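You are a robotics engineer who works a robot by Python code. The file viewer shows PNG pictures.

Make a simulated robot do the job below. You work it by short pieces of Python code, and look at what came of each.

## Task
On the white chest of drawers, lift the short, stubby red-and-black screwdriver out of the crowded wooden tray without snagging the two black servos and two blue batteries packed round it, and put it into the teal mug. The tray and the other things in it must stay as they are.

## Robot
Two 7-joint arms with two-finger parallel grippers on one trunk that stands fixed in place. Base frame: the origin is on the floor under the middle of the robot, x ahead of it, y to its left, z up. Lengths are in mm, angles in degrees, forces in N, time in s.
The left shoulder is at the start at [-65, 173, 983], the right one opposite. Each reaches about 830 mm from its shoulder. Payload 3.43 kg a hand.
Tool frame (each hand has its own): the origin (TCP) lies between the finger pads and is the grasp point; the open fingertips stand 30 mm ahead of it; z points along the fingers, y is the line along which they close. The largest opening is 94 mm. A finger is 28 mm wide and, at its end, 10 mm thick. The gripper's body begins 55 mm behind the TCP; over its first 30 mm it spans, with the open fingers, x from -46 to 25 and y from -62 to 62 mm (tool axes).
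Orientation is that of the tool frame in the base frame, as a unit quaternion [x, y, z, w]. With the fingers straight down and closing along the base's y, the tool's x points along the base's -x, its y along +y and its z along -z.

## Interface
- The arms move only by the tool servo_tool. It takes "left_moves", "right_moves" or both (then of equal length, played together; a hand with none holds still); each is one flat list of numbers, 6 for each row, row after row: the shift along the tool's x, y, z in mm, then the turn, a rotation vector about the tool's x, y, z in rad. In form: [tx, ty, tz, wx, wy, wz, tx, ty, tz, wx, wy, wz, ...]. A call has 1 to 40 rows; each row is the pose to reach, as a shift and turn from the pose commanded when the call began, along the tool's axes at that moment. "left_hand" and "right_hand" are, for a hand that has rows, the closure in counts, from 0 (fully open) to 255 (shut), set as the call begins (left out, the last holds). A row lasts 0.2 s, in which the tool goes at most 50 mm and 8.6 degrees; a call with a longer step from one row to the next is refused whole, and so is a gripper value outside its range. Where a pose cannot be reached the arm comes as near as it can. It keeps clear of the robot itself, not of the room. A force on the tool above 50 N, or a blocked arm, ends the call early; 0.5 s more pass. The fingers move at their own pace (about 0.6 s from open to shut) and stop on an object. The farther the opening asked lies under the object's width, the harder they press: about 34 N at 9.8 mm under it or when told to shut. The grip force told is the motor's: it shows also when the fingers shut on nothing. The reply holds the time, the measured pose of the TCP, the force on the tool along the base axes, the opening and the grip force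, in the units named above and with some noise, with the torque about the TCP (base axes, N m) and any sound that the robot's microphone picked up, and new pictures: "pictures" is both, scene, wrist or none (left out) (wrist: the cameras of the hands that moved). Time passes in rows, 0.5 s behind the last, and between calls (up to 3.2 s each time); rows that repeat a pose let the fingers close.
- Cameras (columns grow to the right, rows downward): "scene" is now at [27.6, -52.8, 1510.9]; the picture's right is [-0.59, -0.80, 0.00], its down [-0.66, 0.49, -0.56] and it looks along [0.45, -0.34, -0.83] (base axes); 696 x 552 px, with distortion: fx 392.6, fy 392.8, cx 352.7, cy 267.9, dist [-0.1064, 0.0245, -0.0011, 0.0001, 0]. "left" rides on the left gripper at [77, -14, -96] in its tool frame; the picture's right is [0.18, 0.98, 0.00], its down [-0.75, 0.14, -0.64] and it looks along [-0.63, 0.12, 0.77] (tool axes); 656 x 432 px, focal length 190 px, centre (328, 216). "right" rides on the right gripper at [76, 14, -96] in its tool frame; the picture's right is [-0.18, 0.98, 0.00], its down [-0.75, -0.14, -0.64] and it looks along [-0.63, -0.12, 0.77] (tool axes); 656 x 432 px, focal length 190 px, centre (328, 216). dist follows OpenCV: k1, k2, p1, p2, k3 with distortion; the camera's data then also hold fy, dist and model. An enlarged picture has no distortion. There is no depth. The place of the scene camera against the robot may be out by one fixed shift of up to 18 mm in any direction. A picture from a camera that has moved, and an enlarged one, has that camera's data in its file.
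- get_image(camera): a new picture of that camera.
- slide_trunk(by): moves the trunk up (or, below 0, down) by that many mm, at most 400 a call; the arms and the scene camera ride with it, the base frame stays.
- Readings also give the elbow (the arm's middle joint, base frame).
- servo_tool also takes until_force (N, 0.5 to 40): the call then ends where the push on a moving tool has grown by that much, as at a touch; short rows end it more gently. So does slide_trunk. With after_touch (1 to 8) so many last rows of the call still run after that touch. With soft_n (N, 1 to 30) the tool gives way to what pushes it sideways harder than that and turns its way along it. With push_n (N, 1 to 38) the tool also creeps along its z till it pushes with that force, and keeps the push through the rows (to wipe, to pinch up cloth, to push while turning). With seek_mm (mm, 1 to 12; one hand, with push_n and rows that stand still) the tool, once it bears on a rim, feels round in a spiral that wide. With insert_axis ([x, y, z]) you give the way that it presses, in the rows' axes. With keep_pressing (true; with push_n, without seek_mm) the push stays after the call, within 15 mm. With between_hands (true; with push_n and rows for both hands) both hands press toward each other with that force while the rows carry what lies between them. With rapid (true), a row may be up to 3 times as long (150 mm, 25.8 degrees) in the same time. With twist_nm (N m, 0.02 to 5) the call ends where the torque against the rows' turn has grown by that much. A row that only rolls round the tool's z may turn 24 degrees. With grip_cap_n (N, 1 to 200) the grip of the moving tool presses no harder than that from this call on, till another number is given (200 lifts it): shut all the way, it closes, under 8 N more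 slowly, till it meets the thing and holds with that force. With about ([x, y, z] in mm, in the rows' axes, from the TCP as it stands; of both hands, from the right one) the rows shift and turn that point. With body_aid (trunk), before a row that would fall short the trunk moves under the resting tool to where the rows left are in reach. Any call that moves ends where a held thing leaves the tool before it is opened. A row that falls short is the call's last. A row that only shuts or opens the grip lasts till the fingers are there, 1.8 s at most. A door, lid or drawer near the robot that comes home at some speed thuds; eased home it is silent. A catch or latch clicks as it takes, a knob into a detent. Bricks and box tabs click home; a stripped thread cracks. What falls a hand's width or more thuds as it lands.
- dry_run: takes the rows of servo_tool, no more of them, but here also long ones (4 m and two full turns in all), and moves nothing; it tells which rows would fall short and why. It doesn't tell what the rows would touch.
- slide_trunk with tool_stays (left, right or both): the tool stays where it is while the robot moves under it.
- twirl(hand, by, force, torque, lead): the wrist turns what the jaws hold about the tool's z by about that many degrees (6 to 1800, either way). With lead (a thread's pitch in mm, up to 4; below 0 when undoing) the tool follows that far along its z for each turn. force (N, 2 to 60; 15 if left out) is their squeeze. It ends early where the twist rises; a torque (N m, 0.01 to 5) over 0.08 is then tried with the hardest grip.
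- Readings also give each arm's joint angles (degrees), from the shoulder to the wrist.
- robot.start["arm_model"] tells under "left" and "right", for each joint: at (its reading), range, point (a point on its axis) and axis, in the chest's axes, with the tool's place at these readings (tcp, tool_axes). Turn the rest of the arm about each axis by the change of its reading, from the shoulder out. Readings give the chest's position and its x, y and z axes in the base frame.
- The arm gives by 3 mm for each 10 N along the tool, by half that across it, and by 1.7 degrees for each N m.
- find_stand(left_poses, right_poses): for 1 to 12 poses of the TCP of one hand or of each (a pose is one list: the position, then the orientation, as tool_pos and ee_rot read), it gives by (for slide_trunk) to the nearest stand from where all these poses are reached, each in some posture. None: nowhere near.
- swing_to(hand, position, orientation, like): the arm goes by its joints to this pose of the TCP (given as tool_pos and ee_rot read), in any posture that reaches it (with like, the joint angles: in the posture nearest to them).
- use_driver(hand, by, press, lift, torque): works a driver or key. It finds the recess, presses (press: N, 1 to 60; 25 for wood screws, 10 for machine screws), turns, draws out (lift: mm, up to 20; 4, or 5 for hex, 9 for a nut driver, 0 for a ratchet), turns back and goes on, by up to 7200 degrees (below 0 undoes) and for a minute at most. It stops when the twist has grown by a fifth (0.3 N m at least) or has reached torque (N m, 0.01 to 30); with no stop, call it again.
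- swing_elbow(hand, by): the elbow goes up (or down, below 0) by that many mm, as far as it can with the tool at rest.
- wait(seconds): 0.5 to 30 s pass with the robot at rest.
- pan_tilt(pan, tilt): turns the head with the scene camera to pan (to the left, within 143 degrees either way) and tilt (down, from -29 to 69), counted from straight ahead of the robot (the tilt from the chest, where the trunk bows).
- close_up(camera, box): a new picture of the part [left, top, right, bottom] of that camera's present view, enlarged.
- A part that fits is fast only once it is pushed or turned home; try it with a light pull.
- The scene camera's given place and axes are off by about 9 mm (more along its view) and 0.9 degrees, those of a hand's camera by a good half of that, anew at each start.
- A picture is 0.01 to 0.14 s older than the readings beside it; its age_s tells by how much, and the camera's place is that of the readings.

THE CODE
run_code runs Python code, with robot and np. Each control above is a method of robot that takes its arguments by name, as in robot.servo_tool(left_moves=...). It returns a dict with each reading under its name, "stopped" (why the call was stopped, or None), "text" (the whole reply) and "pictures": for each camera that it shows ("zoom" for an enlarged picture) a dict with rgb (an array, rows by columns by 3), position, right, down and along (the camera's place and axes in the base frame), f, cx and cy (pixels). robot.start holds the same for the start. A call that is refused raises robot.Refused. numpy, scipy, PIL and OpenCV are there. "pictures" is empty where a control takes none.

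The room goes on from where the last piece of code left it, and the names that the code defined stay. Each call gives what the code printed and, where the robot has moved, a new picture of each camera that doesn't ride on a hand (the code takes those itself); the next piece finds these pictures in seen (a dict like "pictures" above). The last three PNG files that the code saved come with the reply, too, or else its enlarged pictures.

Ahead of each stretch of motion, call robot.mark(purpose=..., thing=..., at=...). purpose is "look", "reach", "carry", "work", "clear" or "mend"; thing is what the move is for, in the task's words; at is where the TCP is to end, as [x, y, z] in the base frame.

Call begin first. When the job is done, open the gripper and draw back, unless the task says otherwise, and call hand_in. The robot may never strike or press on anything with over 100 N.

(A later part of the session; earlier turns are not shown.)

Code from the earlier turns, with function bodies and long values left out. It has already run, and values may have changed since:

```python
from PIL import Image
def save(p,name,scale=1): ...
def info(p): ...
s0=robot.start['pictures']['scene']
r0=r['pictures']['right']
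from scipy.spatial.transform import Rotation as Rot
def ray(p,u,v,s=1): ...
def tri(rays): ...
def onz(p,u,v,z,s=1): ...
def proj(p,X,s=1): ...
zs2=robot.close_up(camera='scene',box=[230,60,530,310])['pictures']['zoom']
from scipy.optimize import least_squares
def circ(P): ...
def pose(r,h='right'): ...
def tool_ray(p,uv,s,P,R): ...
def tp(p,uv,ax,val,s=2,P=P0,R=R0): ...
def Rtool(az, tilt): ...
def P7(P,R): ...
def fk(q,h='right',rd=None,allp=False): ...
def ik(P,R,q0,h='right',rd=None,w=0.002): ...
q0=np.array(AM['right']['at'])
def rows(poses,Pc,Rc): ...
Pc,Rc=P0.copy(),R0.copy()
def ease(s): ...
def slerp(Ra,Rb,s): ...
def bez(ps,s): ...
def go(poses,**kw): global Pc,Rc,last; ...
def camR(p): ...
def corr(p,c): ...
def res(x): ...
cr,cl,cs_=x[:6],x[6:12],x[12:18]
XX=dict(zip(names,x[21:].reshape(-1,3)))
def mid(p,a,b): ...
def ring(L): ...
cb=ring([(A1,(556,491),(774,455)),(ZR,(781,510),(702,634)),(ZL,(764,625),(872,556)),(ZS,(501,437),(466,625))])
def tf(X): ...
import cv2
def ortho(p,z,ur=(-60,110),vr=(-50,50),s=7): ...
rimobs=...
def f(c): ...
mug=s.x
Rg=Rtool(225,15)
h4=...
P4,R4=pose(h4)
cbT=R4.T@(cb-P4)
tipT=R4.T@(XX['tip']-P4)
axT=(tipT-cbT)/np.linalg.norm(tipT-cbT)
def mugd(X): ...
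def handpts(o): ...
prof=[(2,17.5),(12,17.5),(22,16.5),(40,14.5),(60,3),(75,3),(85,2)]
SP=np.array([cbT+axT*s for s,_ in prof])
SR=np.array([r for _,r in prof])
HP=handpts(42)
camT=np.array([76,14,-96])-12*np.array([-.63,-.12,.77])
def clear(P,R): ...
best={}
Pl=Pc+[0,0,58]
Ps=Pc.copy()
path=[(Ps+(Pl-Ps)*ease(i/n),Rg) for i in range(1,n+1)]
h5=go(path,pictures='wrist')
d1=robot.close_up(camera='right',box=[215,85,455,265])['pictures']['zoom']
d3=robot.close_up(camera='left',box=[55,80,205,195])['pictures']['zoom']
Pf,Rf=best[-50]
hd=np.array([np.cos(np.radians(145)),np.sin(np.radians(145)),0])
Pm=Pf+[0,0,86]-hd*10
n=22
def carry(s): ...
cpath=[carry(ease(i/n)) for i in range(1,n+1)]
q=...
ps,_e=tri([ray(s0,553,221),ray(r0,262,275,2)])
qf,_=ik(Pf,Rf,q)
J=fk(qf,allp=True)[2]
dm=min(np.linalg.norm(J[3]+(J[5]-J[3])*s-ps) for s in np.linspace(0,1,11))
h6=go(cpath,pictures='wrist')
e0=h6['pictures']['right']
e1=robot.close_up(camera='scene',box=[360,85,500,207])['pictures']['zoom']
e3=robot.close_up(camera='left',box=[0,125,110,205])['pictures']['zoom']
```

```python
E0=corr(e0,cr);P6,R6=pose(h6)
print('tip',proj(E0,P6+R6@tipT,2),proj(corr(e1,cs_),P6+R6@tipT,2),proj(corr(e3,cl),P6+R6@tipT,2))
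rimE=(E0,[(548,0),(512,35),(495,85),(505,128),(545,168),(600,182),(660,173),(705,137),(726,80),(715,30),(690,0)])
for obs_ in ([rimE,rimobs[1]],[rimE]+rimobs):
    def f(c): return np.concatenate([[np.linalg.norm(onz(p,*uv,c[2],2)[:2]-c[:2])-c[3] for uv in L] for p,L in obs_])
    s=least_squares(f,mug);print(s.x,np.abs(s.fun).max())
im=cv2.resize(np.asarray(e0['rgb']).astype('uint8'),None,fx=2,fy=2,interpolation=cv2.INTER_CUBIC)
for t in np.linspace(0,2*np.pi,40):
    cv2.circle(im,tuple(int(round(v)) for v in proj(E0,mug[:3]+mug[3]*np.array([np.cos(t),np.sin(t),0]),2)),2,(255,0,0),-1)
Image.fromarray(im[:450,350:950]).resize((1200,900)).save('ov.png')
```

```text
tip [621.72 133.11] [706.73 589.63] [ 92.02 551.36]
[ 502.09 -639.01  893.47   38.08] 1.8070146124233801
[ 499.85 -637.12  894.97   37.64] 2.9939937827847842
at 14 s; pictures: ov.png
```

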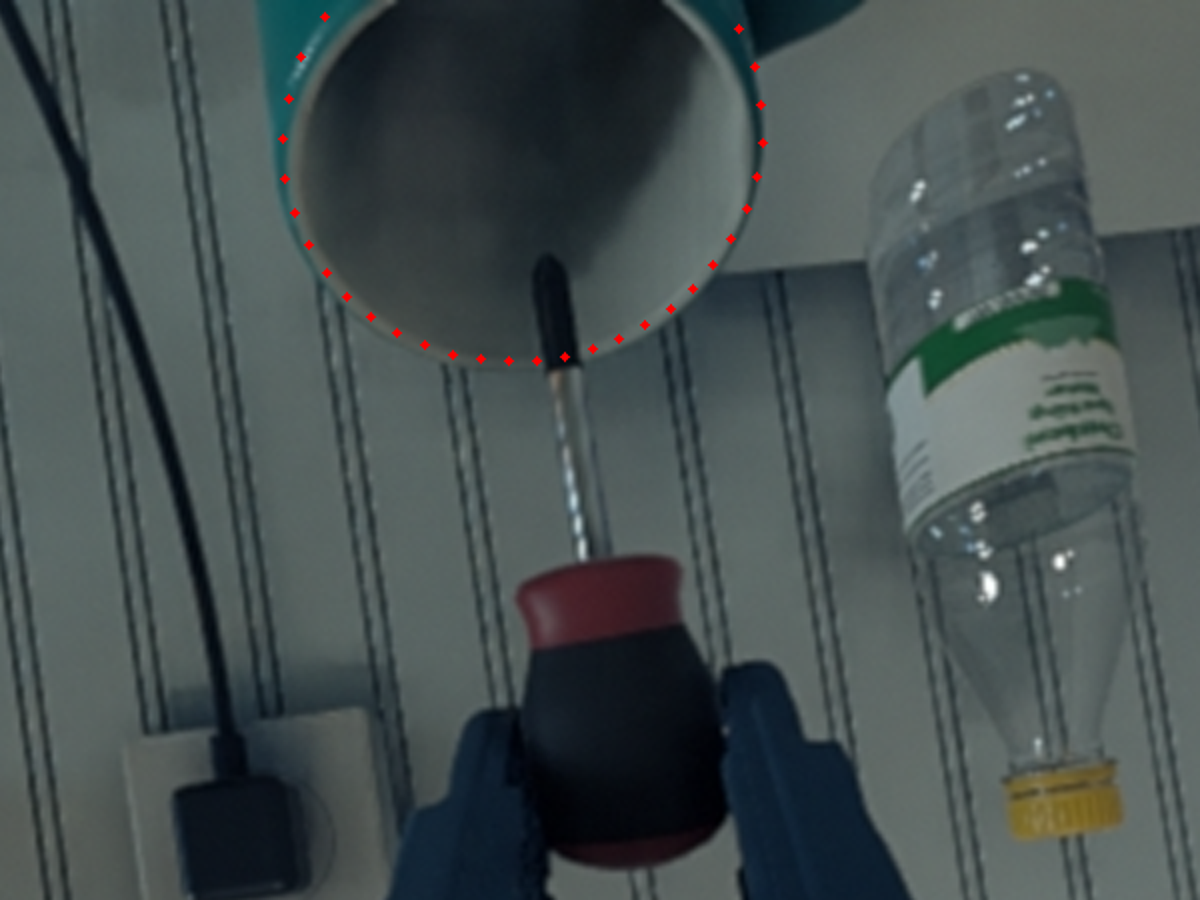

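```python
old=mug.copy();mug=np.array([501.0,-638.0,894.3,37.7])
Pf=Pf+(mug[:3]-old[:3])-[0,0,1]
print(Pf,clear(Pf,Rf))
n=18;Ps=Pc.copy()
ss=np.cumsum([.6]+[1]*16+[.7,.35]);ss/=ss[-1]
path=[(Ps+(Pf-Ps)*s,Rf) for s in ss]
print(min(min(clear(*p)) for p in path))
robot.mark(purpose='carry',thing='stubby red-and-black screwdriver into the teal mug',at=list(map(float,Pf)))
h7=go(path,until_force=3,pictures='none')
f0=robot.close_up(camera='right',box=[195,85,475,275])['pictures']['zoom'];save(f0,'f0.png',2)
f3=robot.close_up(camera='left',box=[0,90,170,215])['pictures']['zoom'];save(f3,'f3.png',2)
```

```text
[ 490.83 -630.88  915.41] (np.float64(3.3392210464620176), np.float64(10.678410940899475))
3.3392210464620176
stopped None P [ 490.2 -632.4  916.7] err [-0.63 -1.52  1.29] [-0.13  0.13  0.4 ] F [-0.7, 0.2, -1.8] open 34.8 28.4 q [35.3, 33.9, -1.9, 62.5, -8.5, 14.7, -2.2]
at 18 s; pictures: scene, f0.png, f3.png
```

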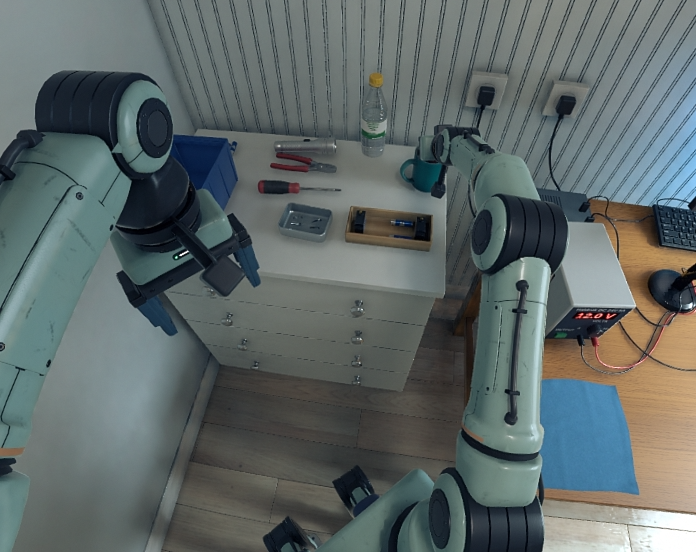

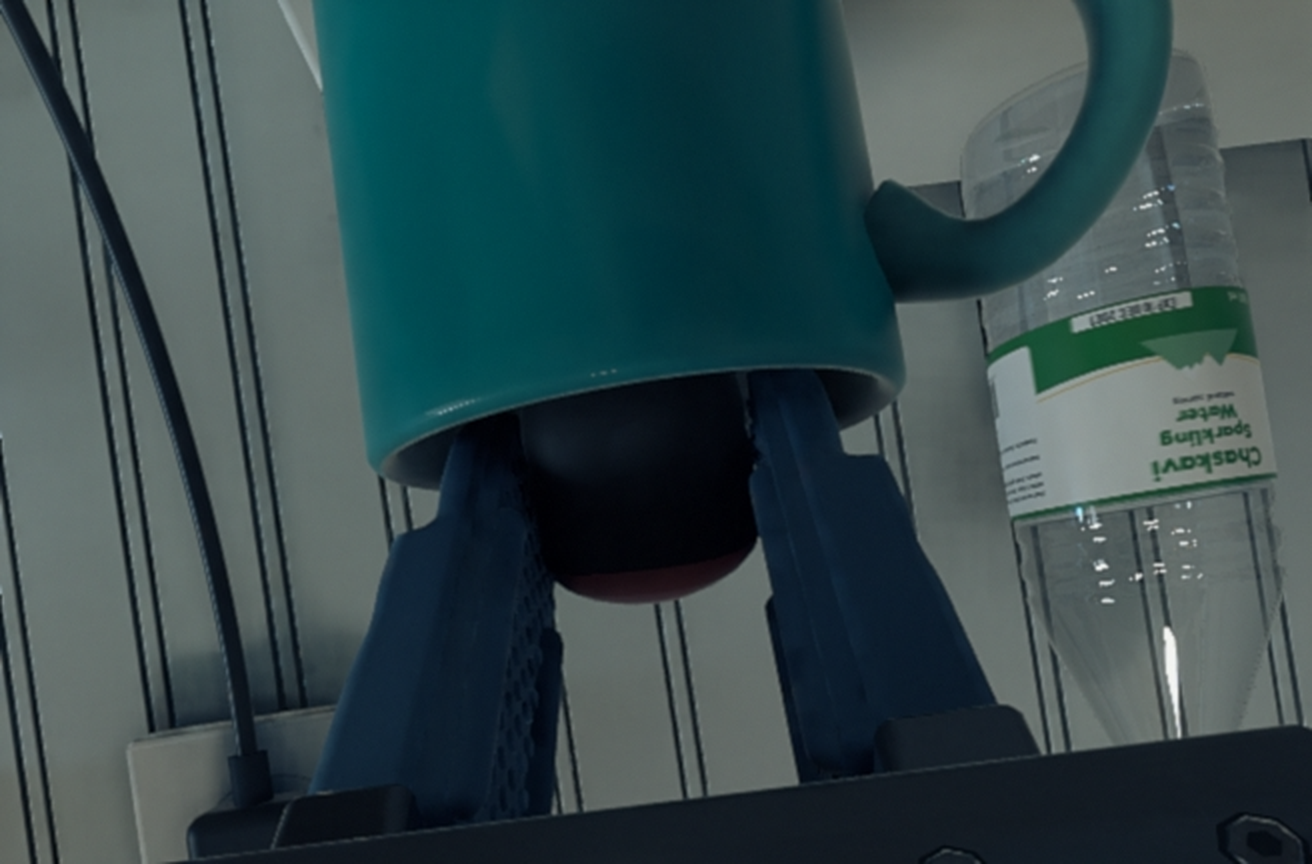

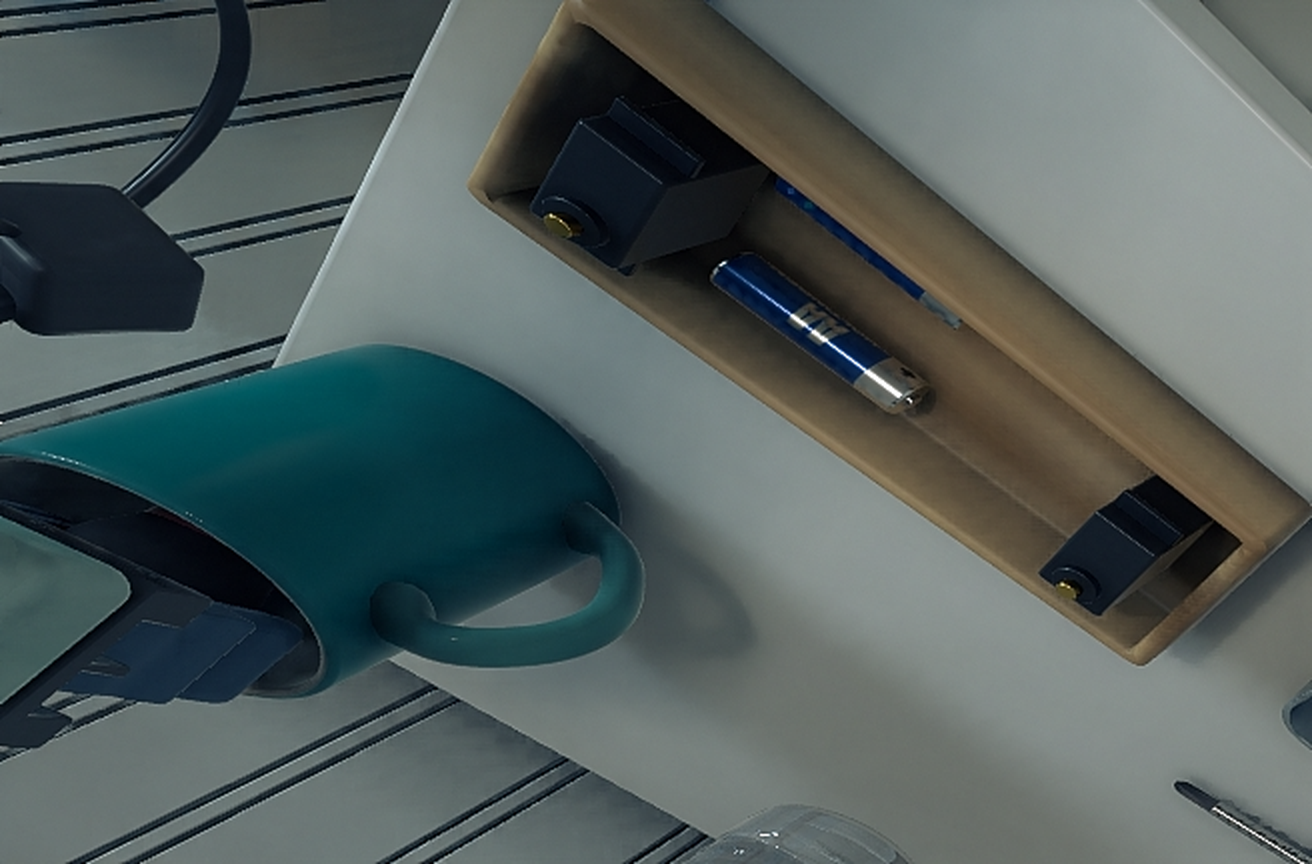

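```python
robot.mark(purpose='clear',thing='stubby red-and-black screwdriver in the teal mug',at=list(map(float,Pf)))
h8=go([(Pc,Rc)],right_hand=144,pictures='none');print(h8['text'])
g0=robot.close_up(camera='right',box=[195,85,475,275])['pictures']['zoom'];save(g0,'g0.png',2)
g3=robot.close_up(camera='left',box=[0,90,170,215])['pictures']['zoom'];save(g3,'g3.png',2)
```

```text
stopped None P [ 489.9 -632.8  916.8] err [-0.93 -1.92  1.39] [-0.06  0.23 -0.28] F [0.4, 0.3, 0.2] open 40.9 0.0 q [34.5, 33.9, -3.0, 62.6, -8.7, 14.5, -1.2]
time: 18.8
left_tool_pos: [293.2, -52.2, 1141.3]
left_ee_rot: [0.0, 1.0, 0.0, 0.0]
left_ft_force: [0.3, -0.4, 0.4]
left_mean force: [-0.04, 0.08, 0.03]
left_ft_torque: [-0.03, -0.01, 0.0]
left_opening: 94.1
left_gripper_force: 0.1
left_joint angles: [-54.0, 24.1, -5.9, 67.0, -17.8, 97.7, 45.7]
left_elbow: [84.7, 148.0, 1272.8]
right_tool_pos: [489.9, -632.8, 916.8]
right_ee_rot: [0.274, 0.864, -0.129, 0.401]
right_ft_force: [0.4, 0.3, 0.2]
right_mean force: [-0.14, -0.04, -0.32]
right_ft_torque: [-0.01, 0.04, -0.01]
right_opening: 40.9
right_gripper_force: 0.0
right_joint angles: [34.5, 33.9, -3.0, 62.6, -8.7, 14.5, -1.2]
right_elbow: [134.4, -372.1, 1145.5]
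right joints allow a turn about the tool's z of: [220.0, -210.0]
trunk travel left (down, up): [-262.0, 74.0]
chest position: [-94.9, 0.6, 985.9]
chest axes: [[0.9877, 0.0, -0.1566], [0.0, 1.0, 0.0], [0.1566, 0.0, 0.9877]]
head pan, tilt: [-36.4, 55.6]
at 19 s; pictures: scene, g0.png, g3.png
```

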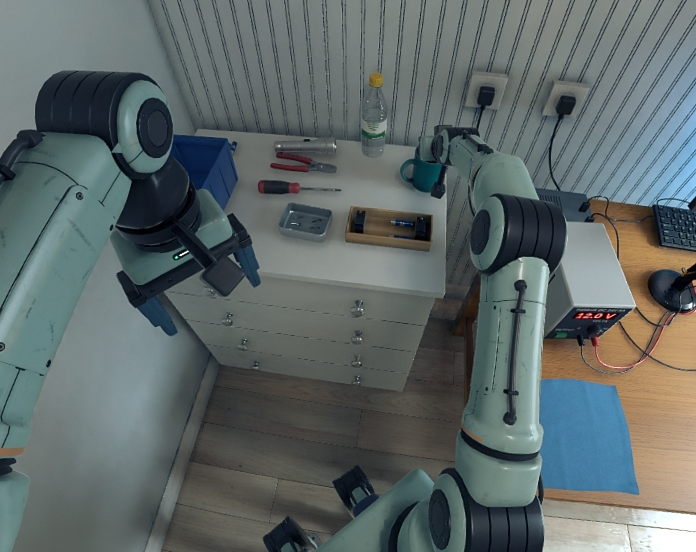

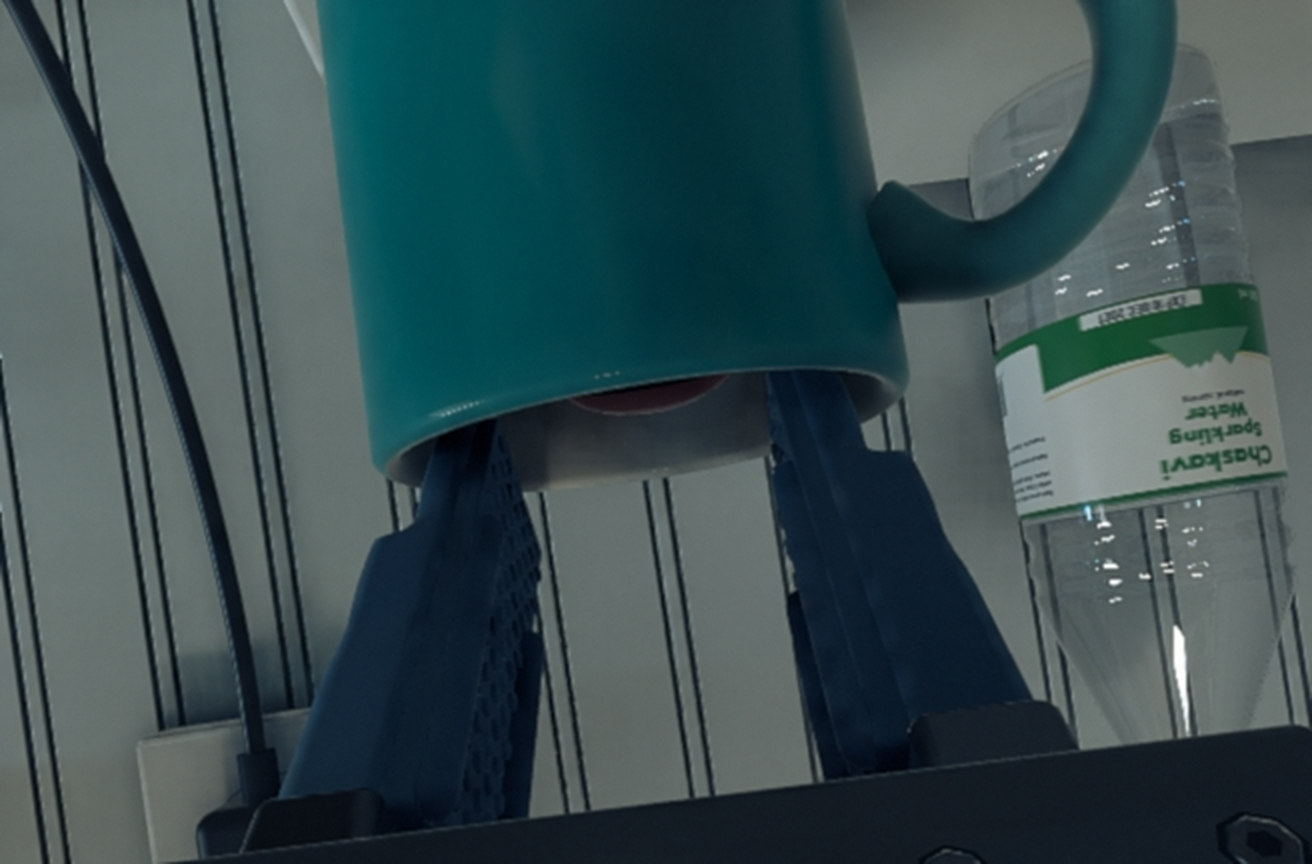

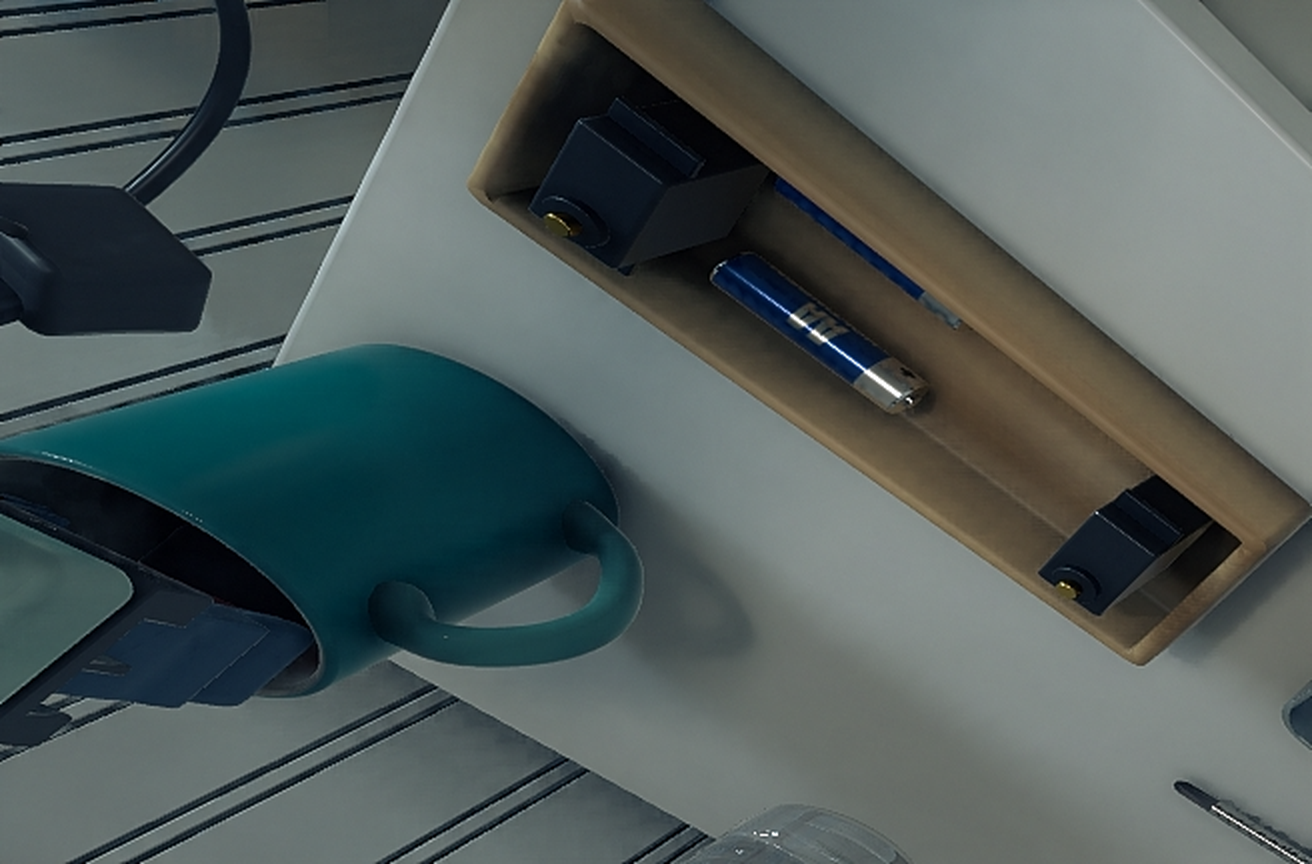

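```python
Pu=Pc+[0,0,40];Pe=Pc+[0,0,125]+hd*70
robot.mark(purpose='clear',thing='teal mug',at=list(map(float,Pe)))
Ps=Pc.copy()
h9=go([(Ps+(Pu-Ps)*s,Rf) for s in (.15,.5,1)],pictures='none')
if h9['stopped'] is None:
    n=6
    h10=go([(bez([Pu,Pu+[0,0,40],Pe],ease(i/n)),Rf) for i in range(1,n+1)],right_hand=0,pictures='wrist')
    save(h10['pictures']['right'],'k0.png',2)
k1=robot.close_up(camera='scene',box=[320,125,480,265])['pictures']['zoom'];save(k1,'k1.png',2)
k3=robot.close_up(camera='left',box=[55,80,205,195])['pictures']['zoom'];save(k3,'k3.png',2)
```

```text
stopped None P [ 491.7 -633.4  955.9] err [ 0.87 -2.52  0.49] [-0.03  0.16 -0.08] F [-0.4, -0.1, -0.6] open 40.9 0.0 q [33.7, 31.7, -2.9, 59.3, -8.6, 20.2, -1.4]
stopped None P [ 433.6 -592.  1040.1] err [ 0.11 -1.27 -0.31] [-0.09  0.13 -0.26] F [-0.2, -0.1, 0.2] open 93.8 0.1 q [29.2, 12.9, -5.9, 77.1, -11.6, 21.3, 1.7]
at 22 s; pictures: scene, k0.png, k1.png, k3.png
```

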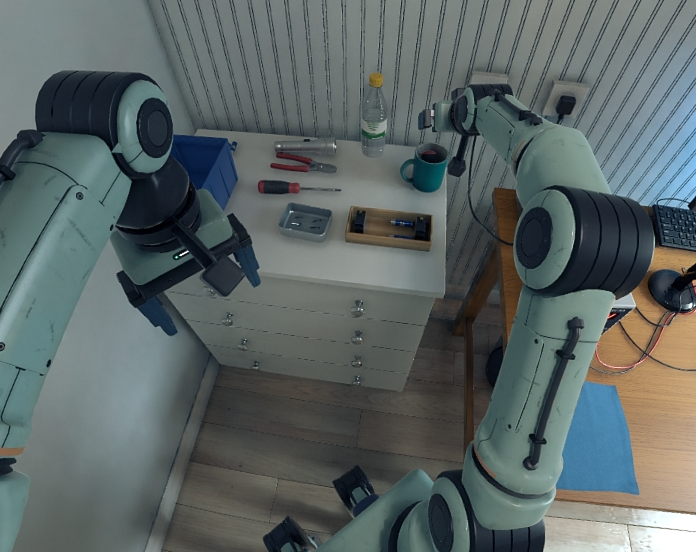

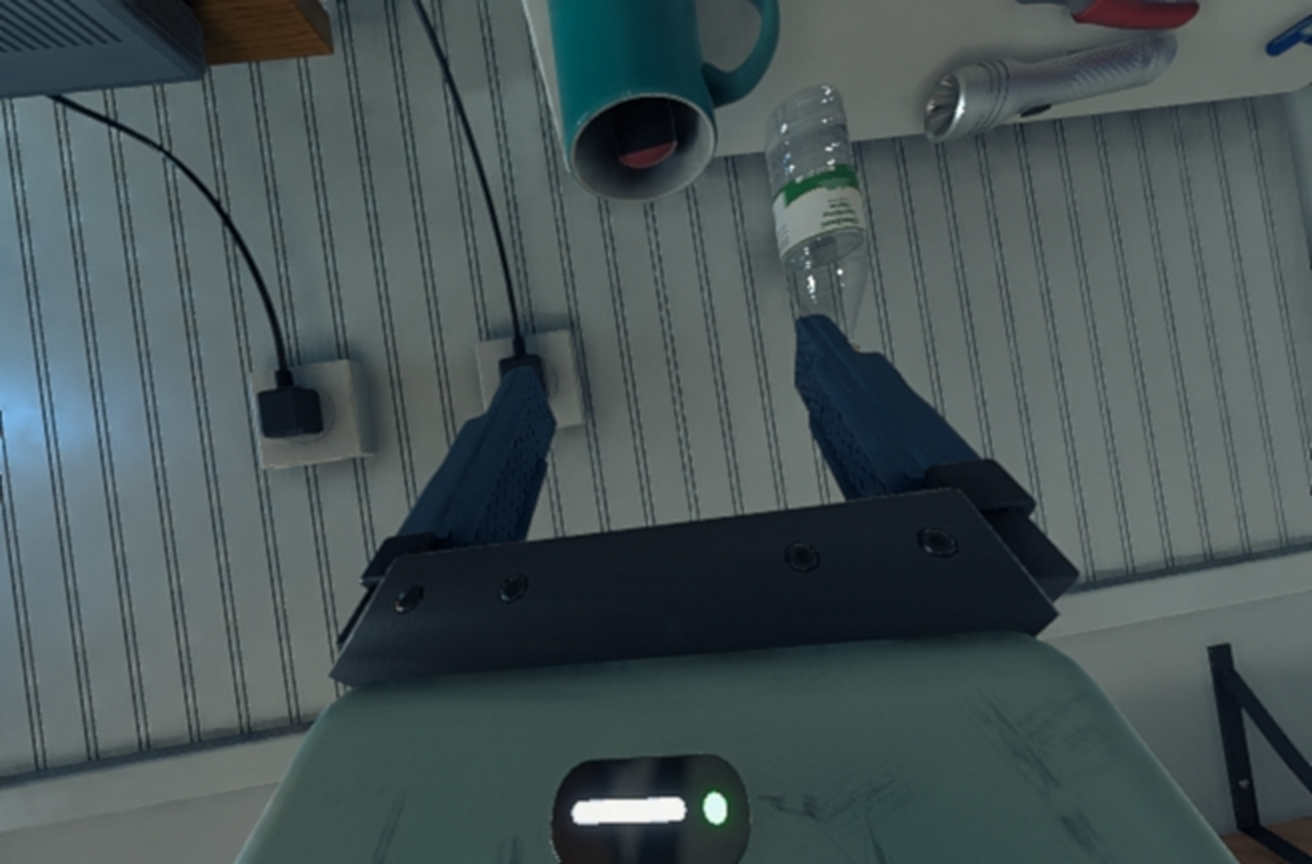

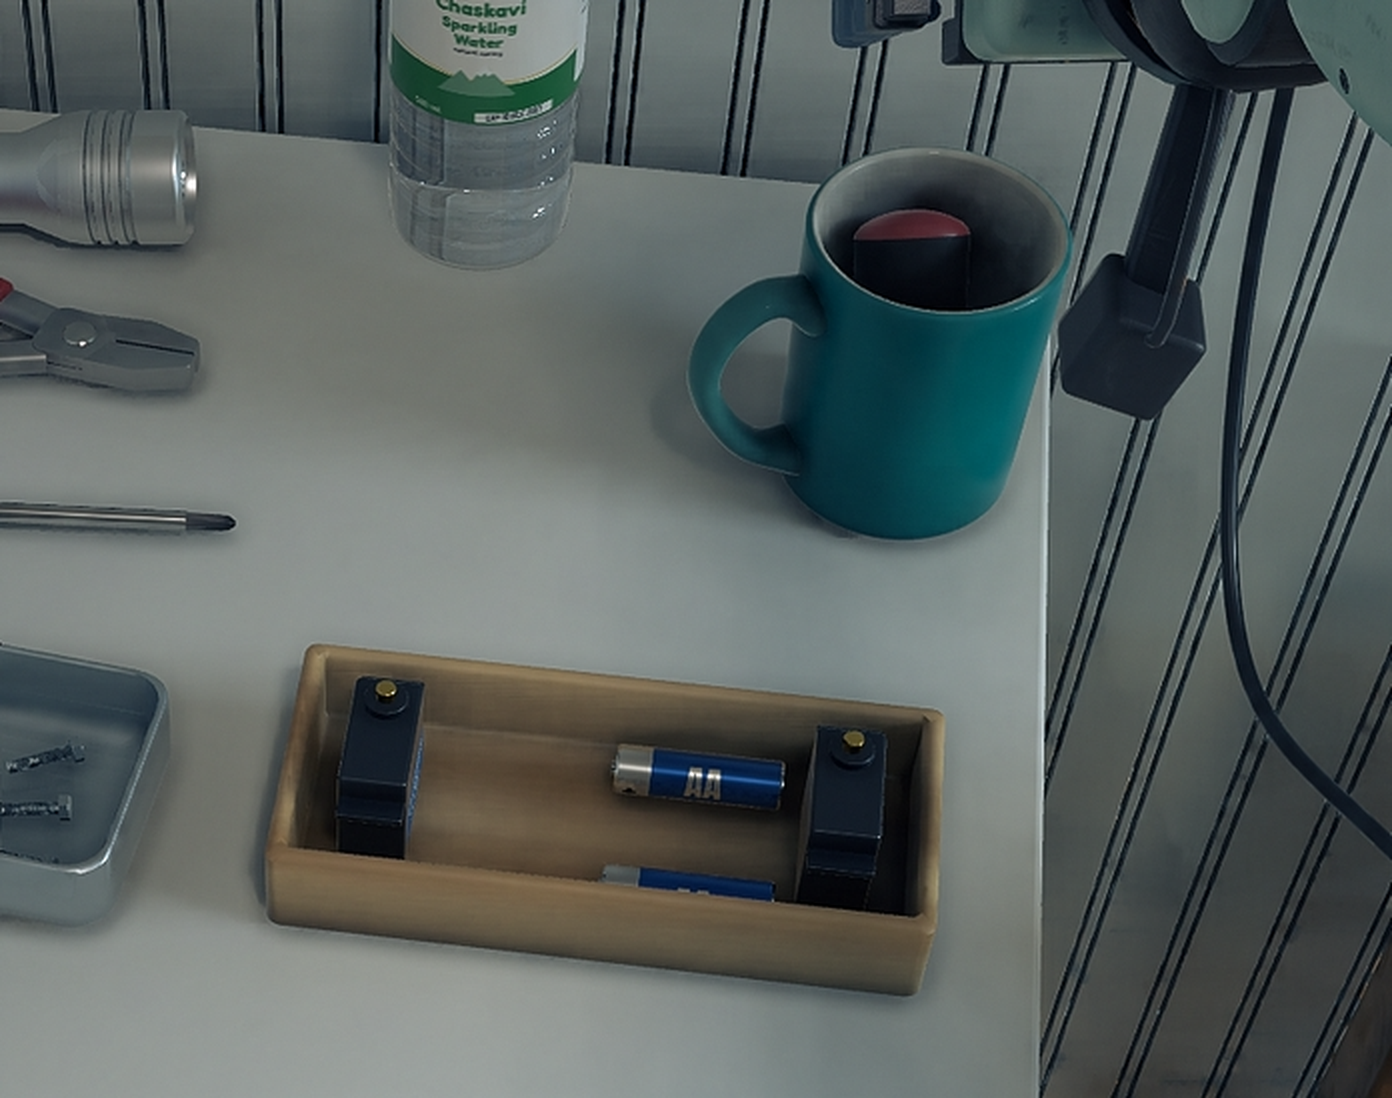

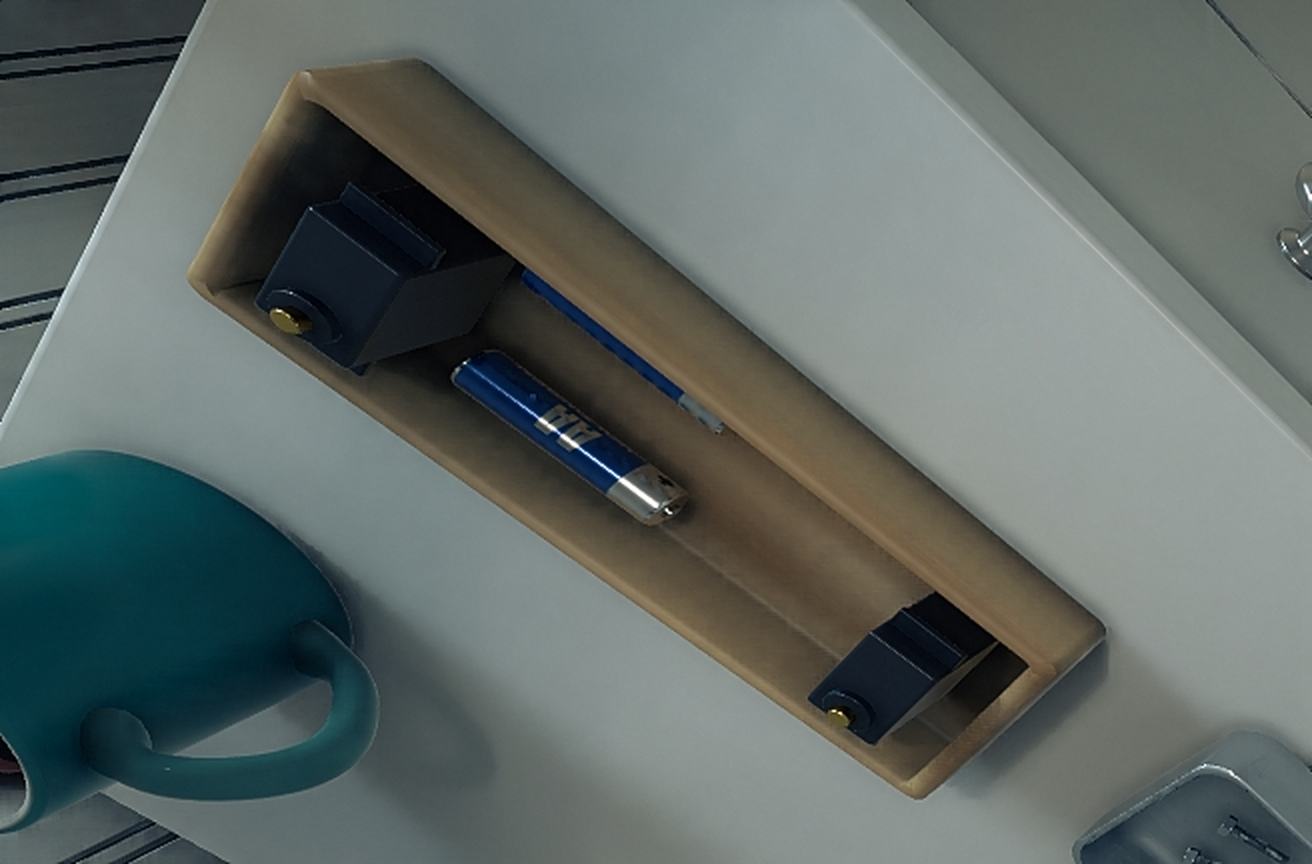

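Request:
hand_in()

```text
Handed in.
```

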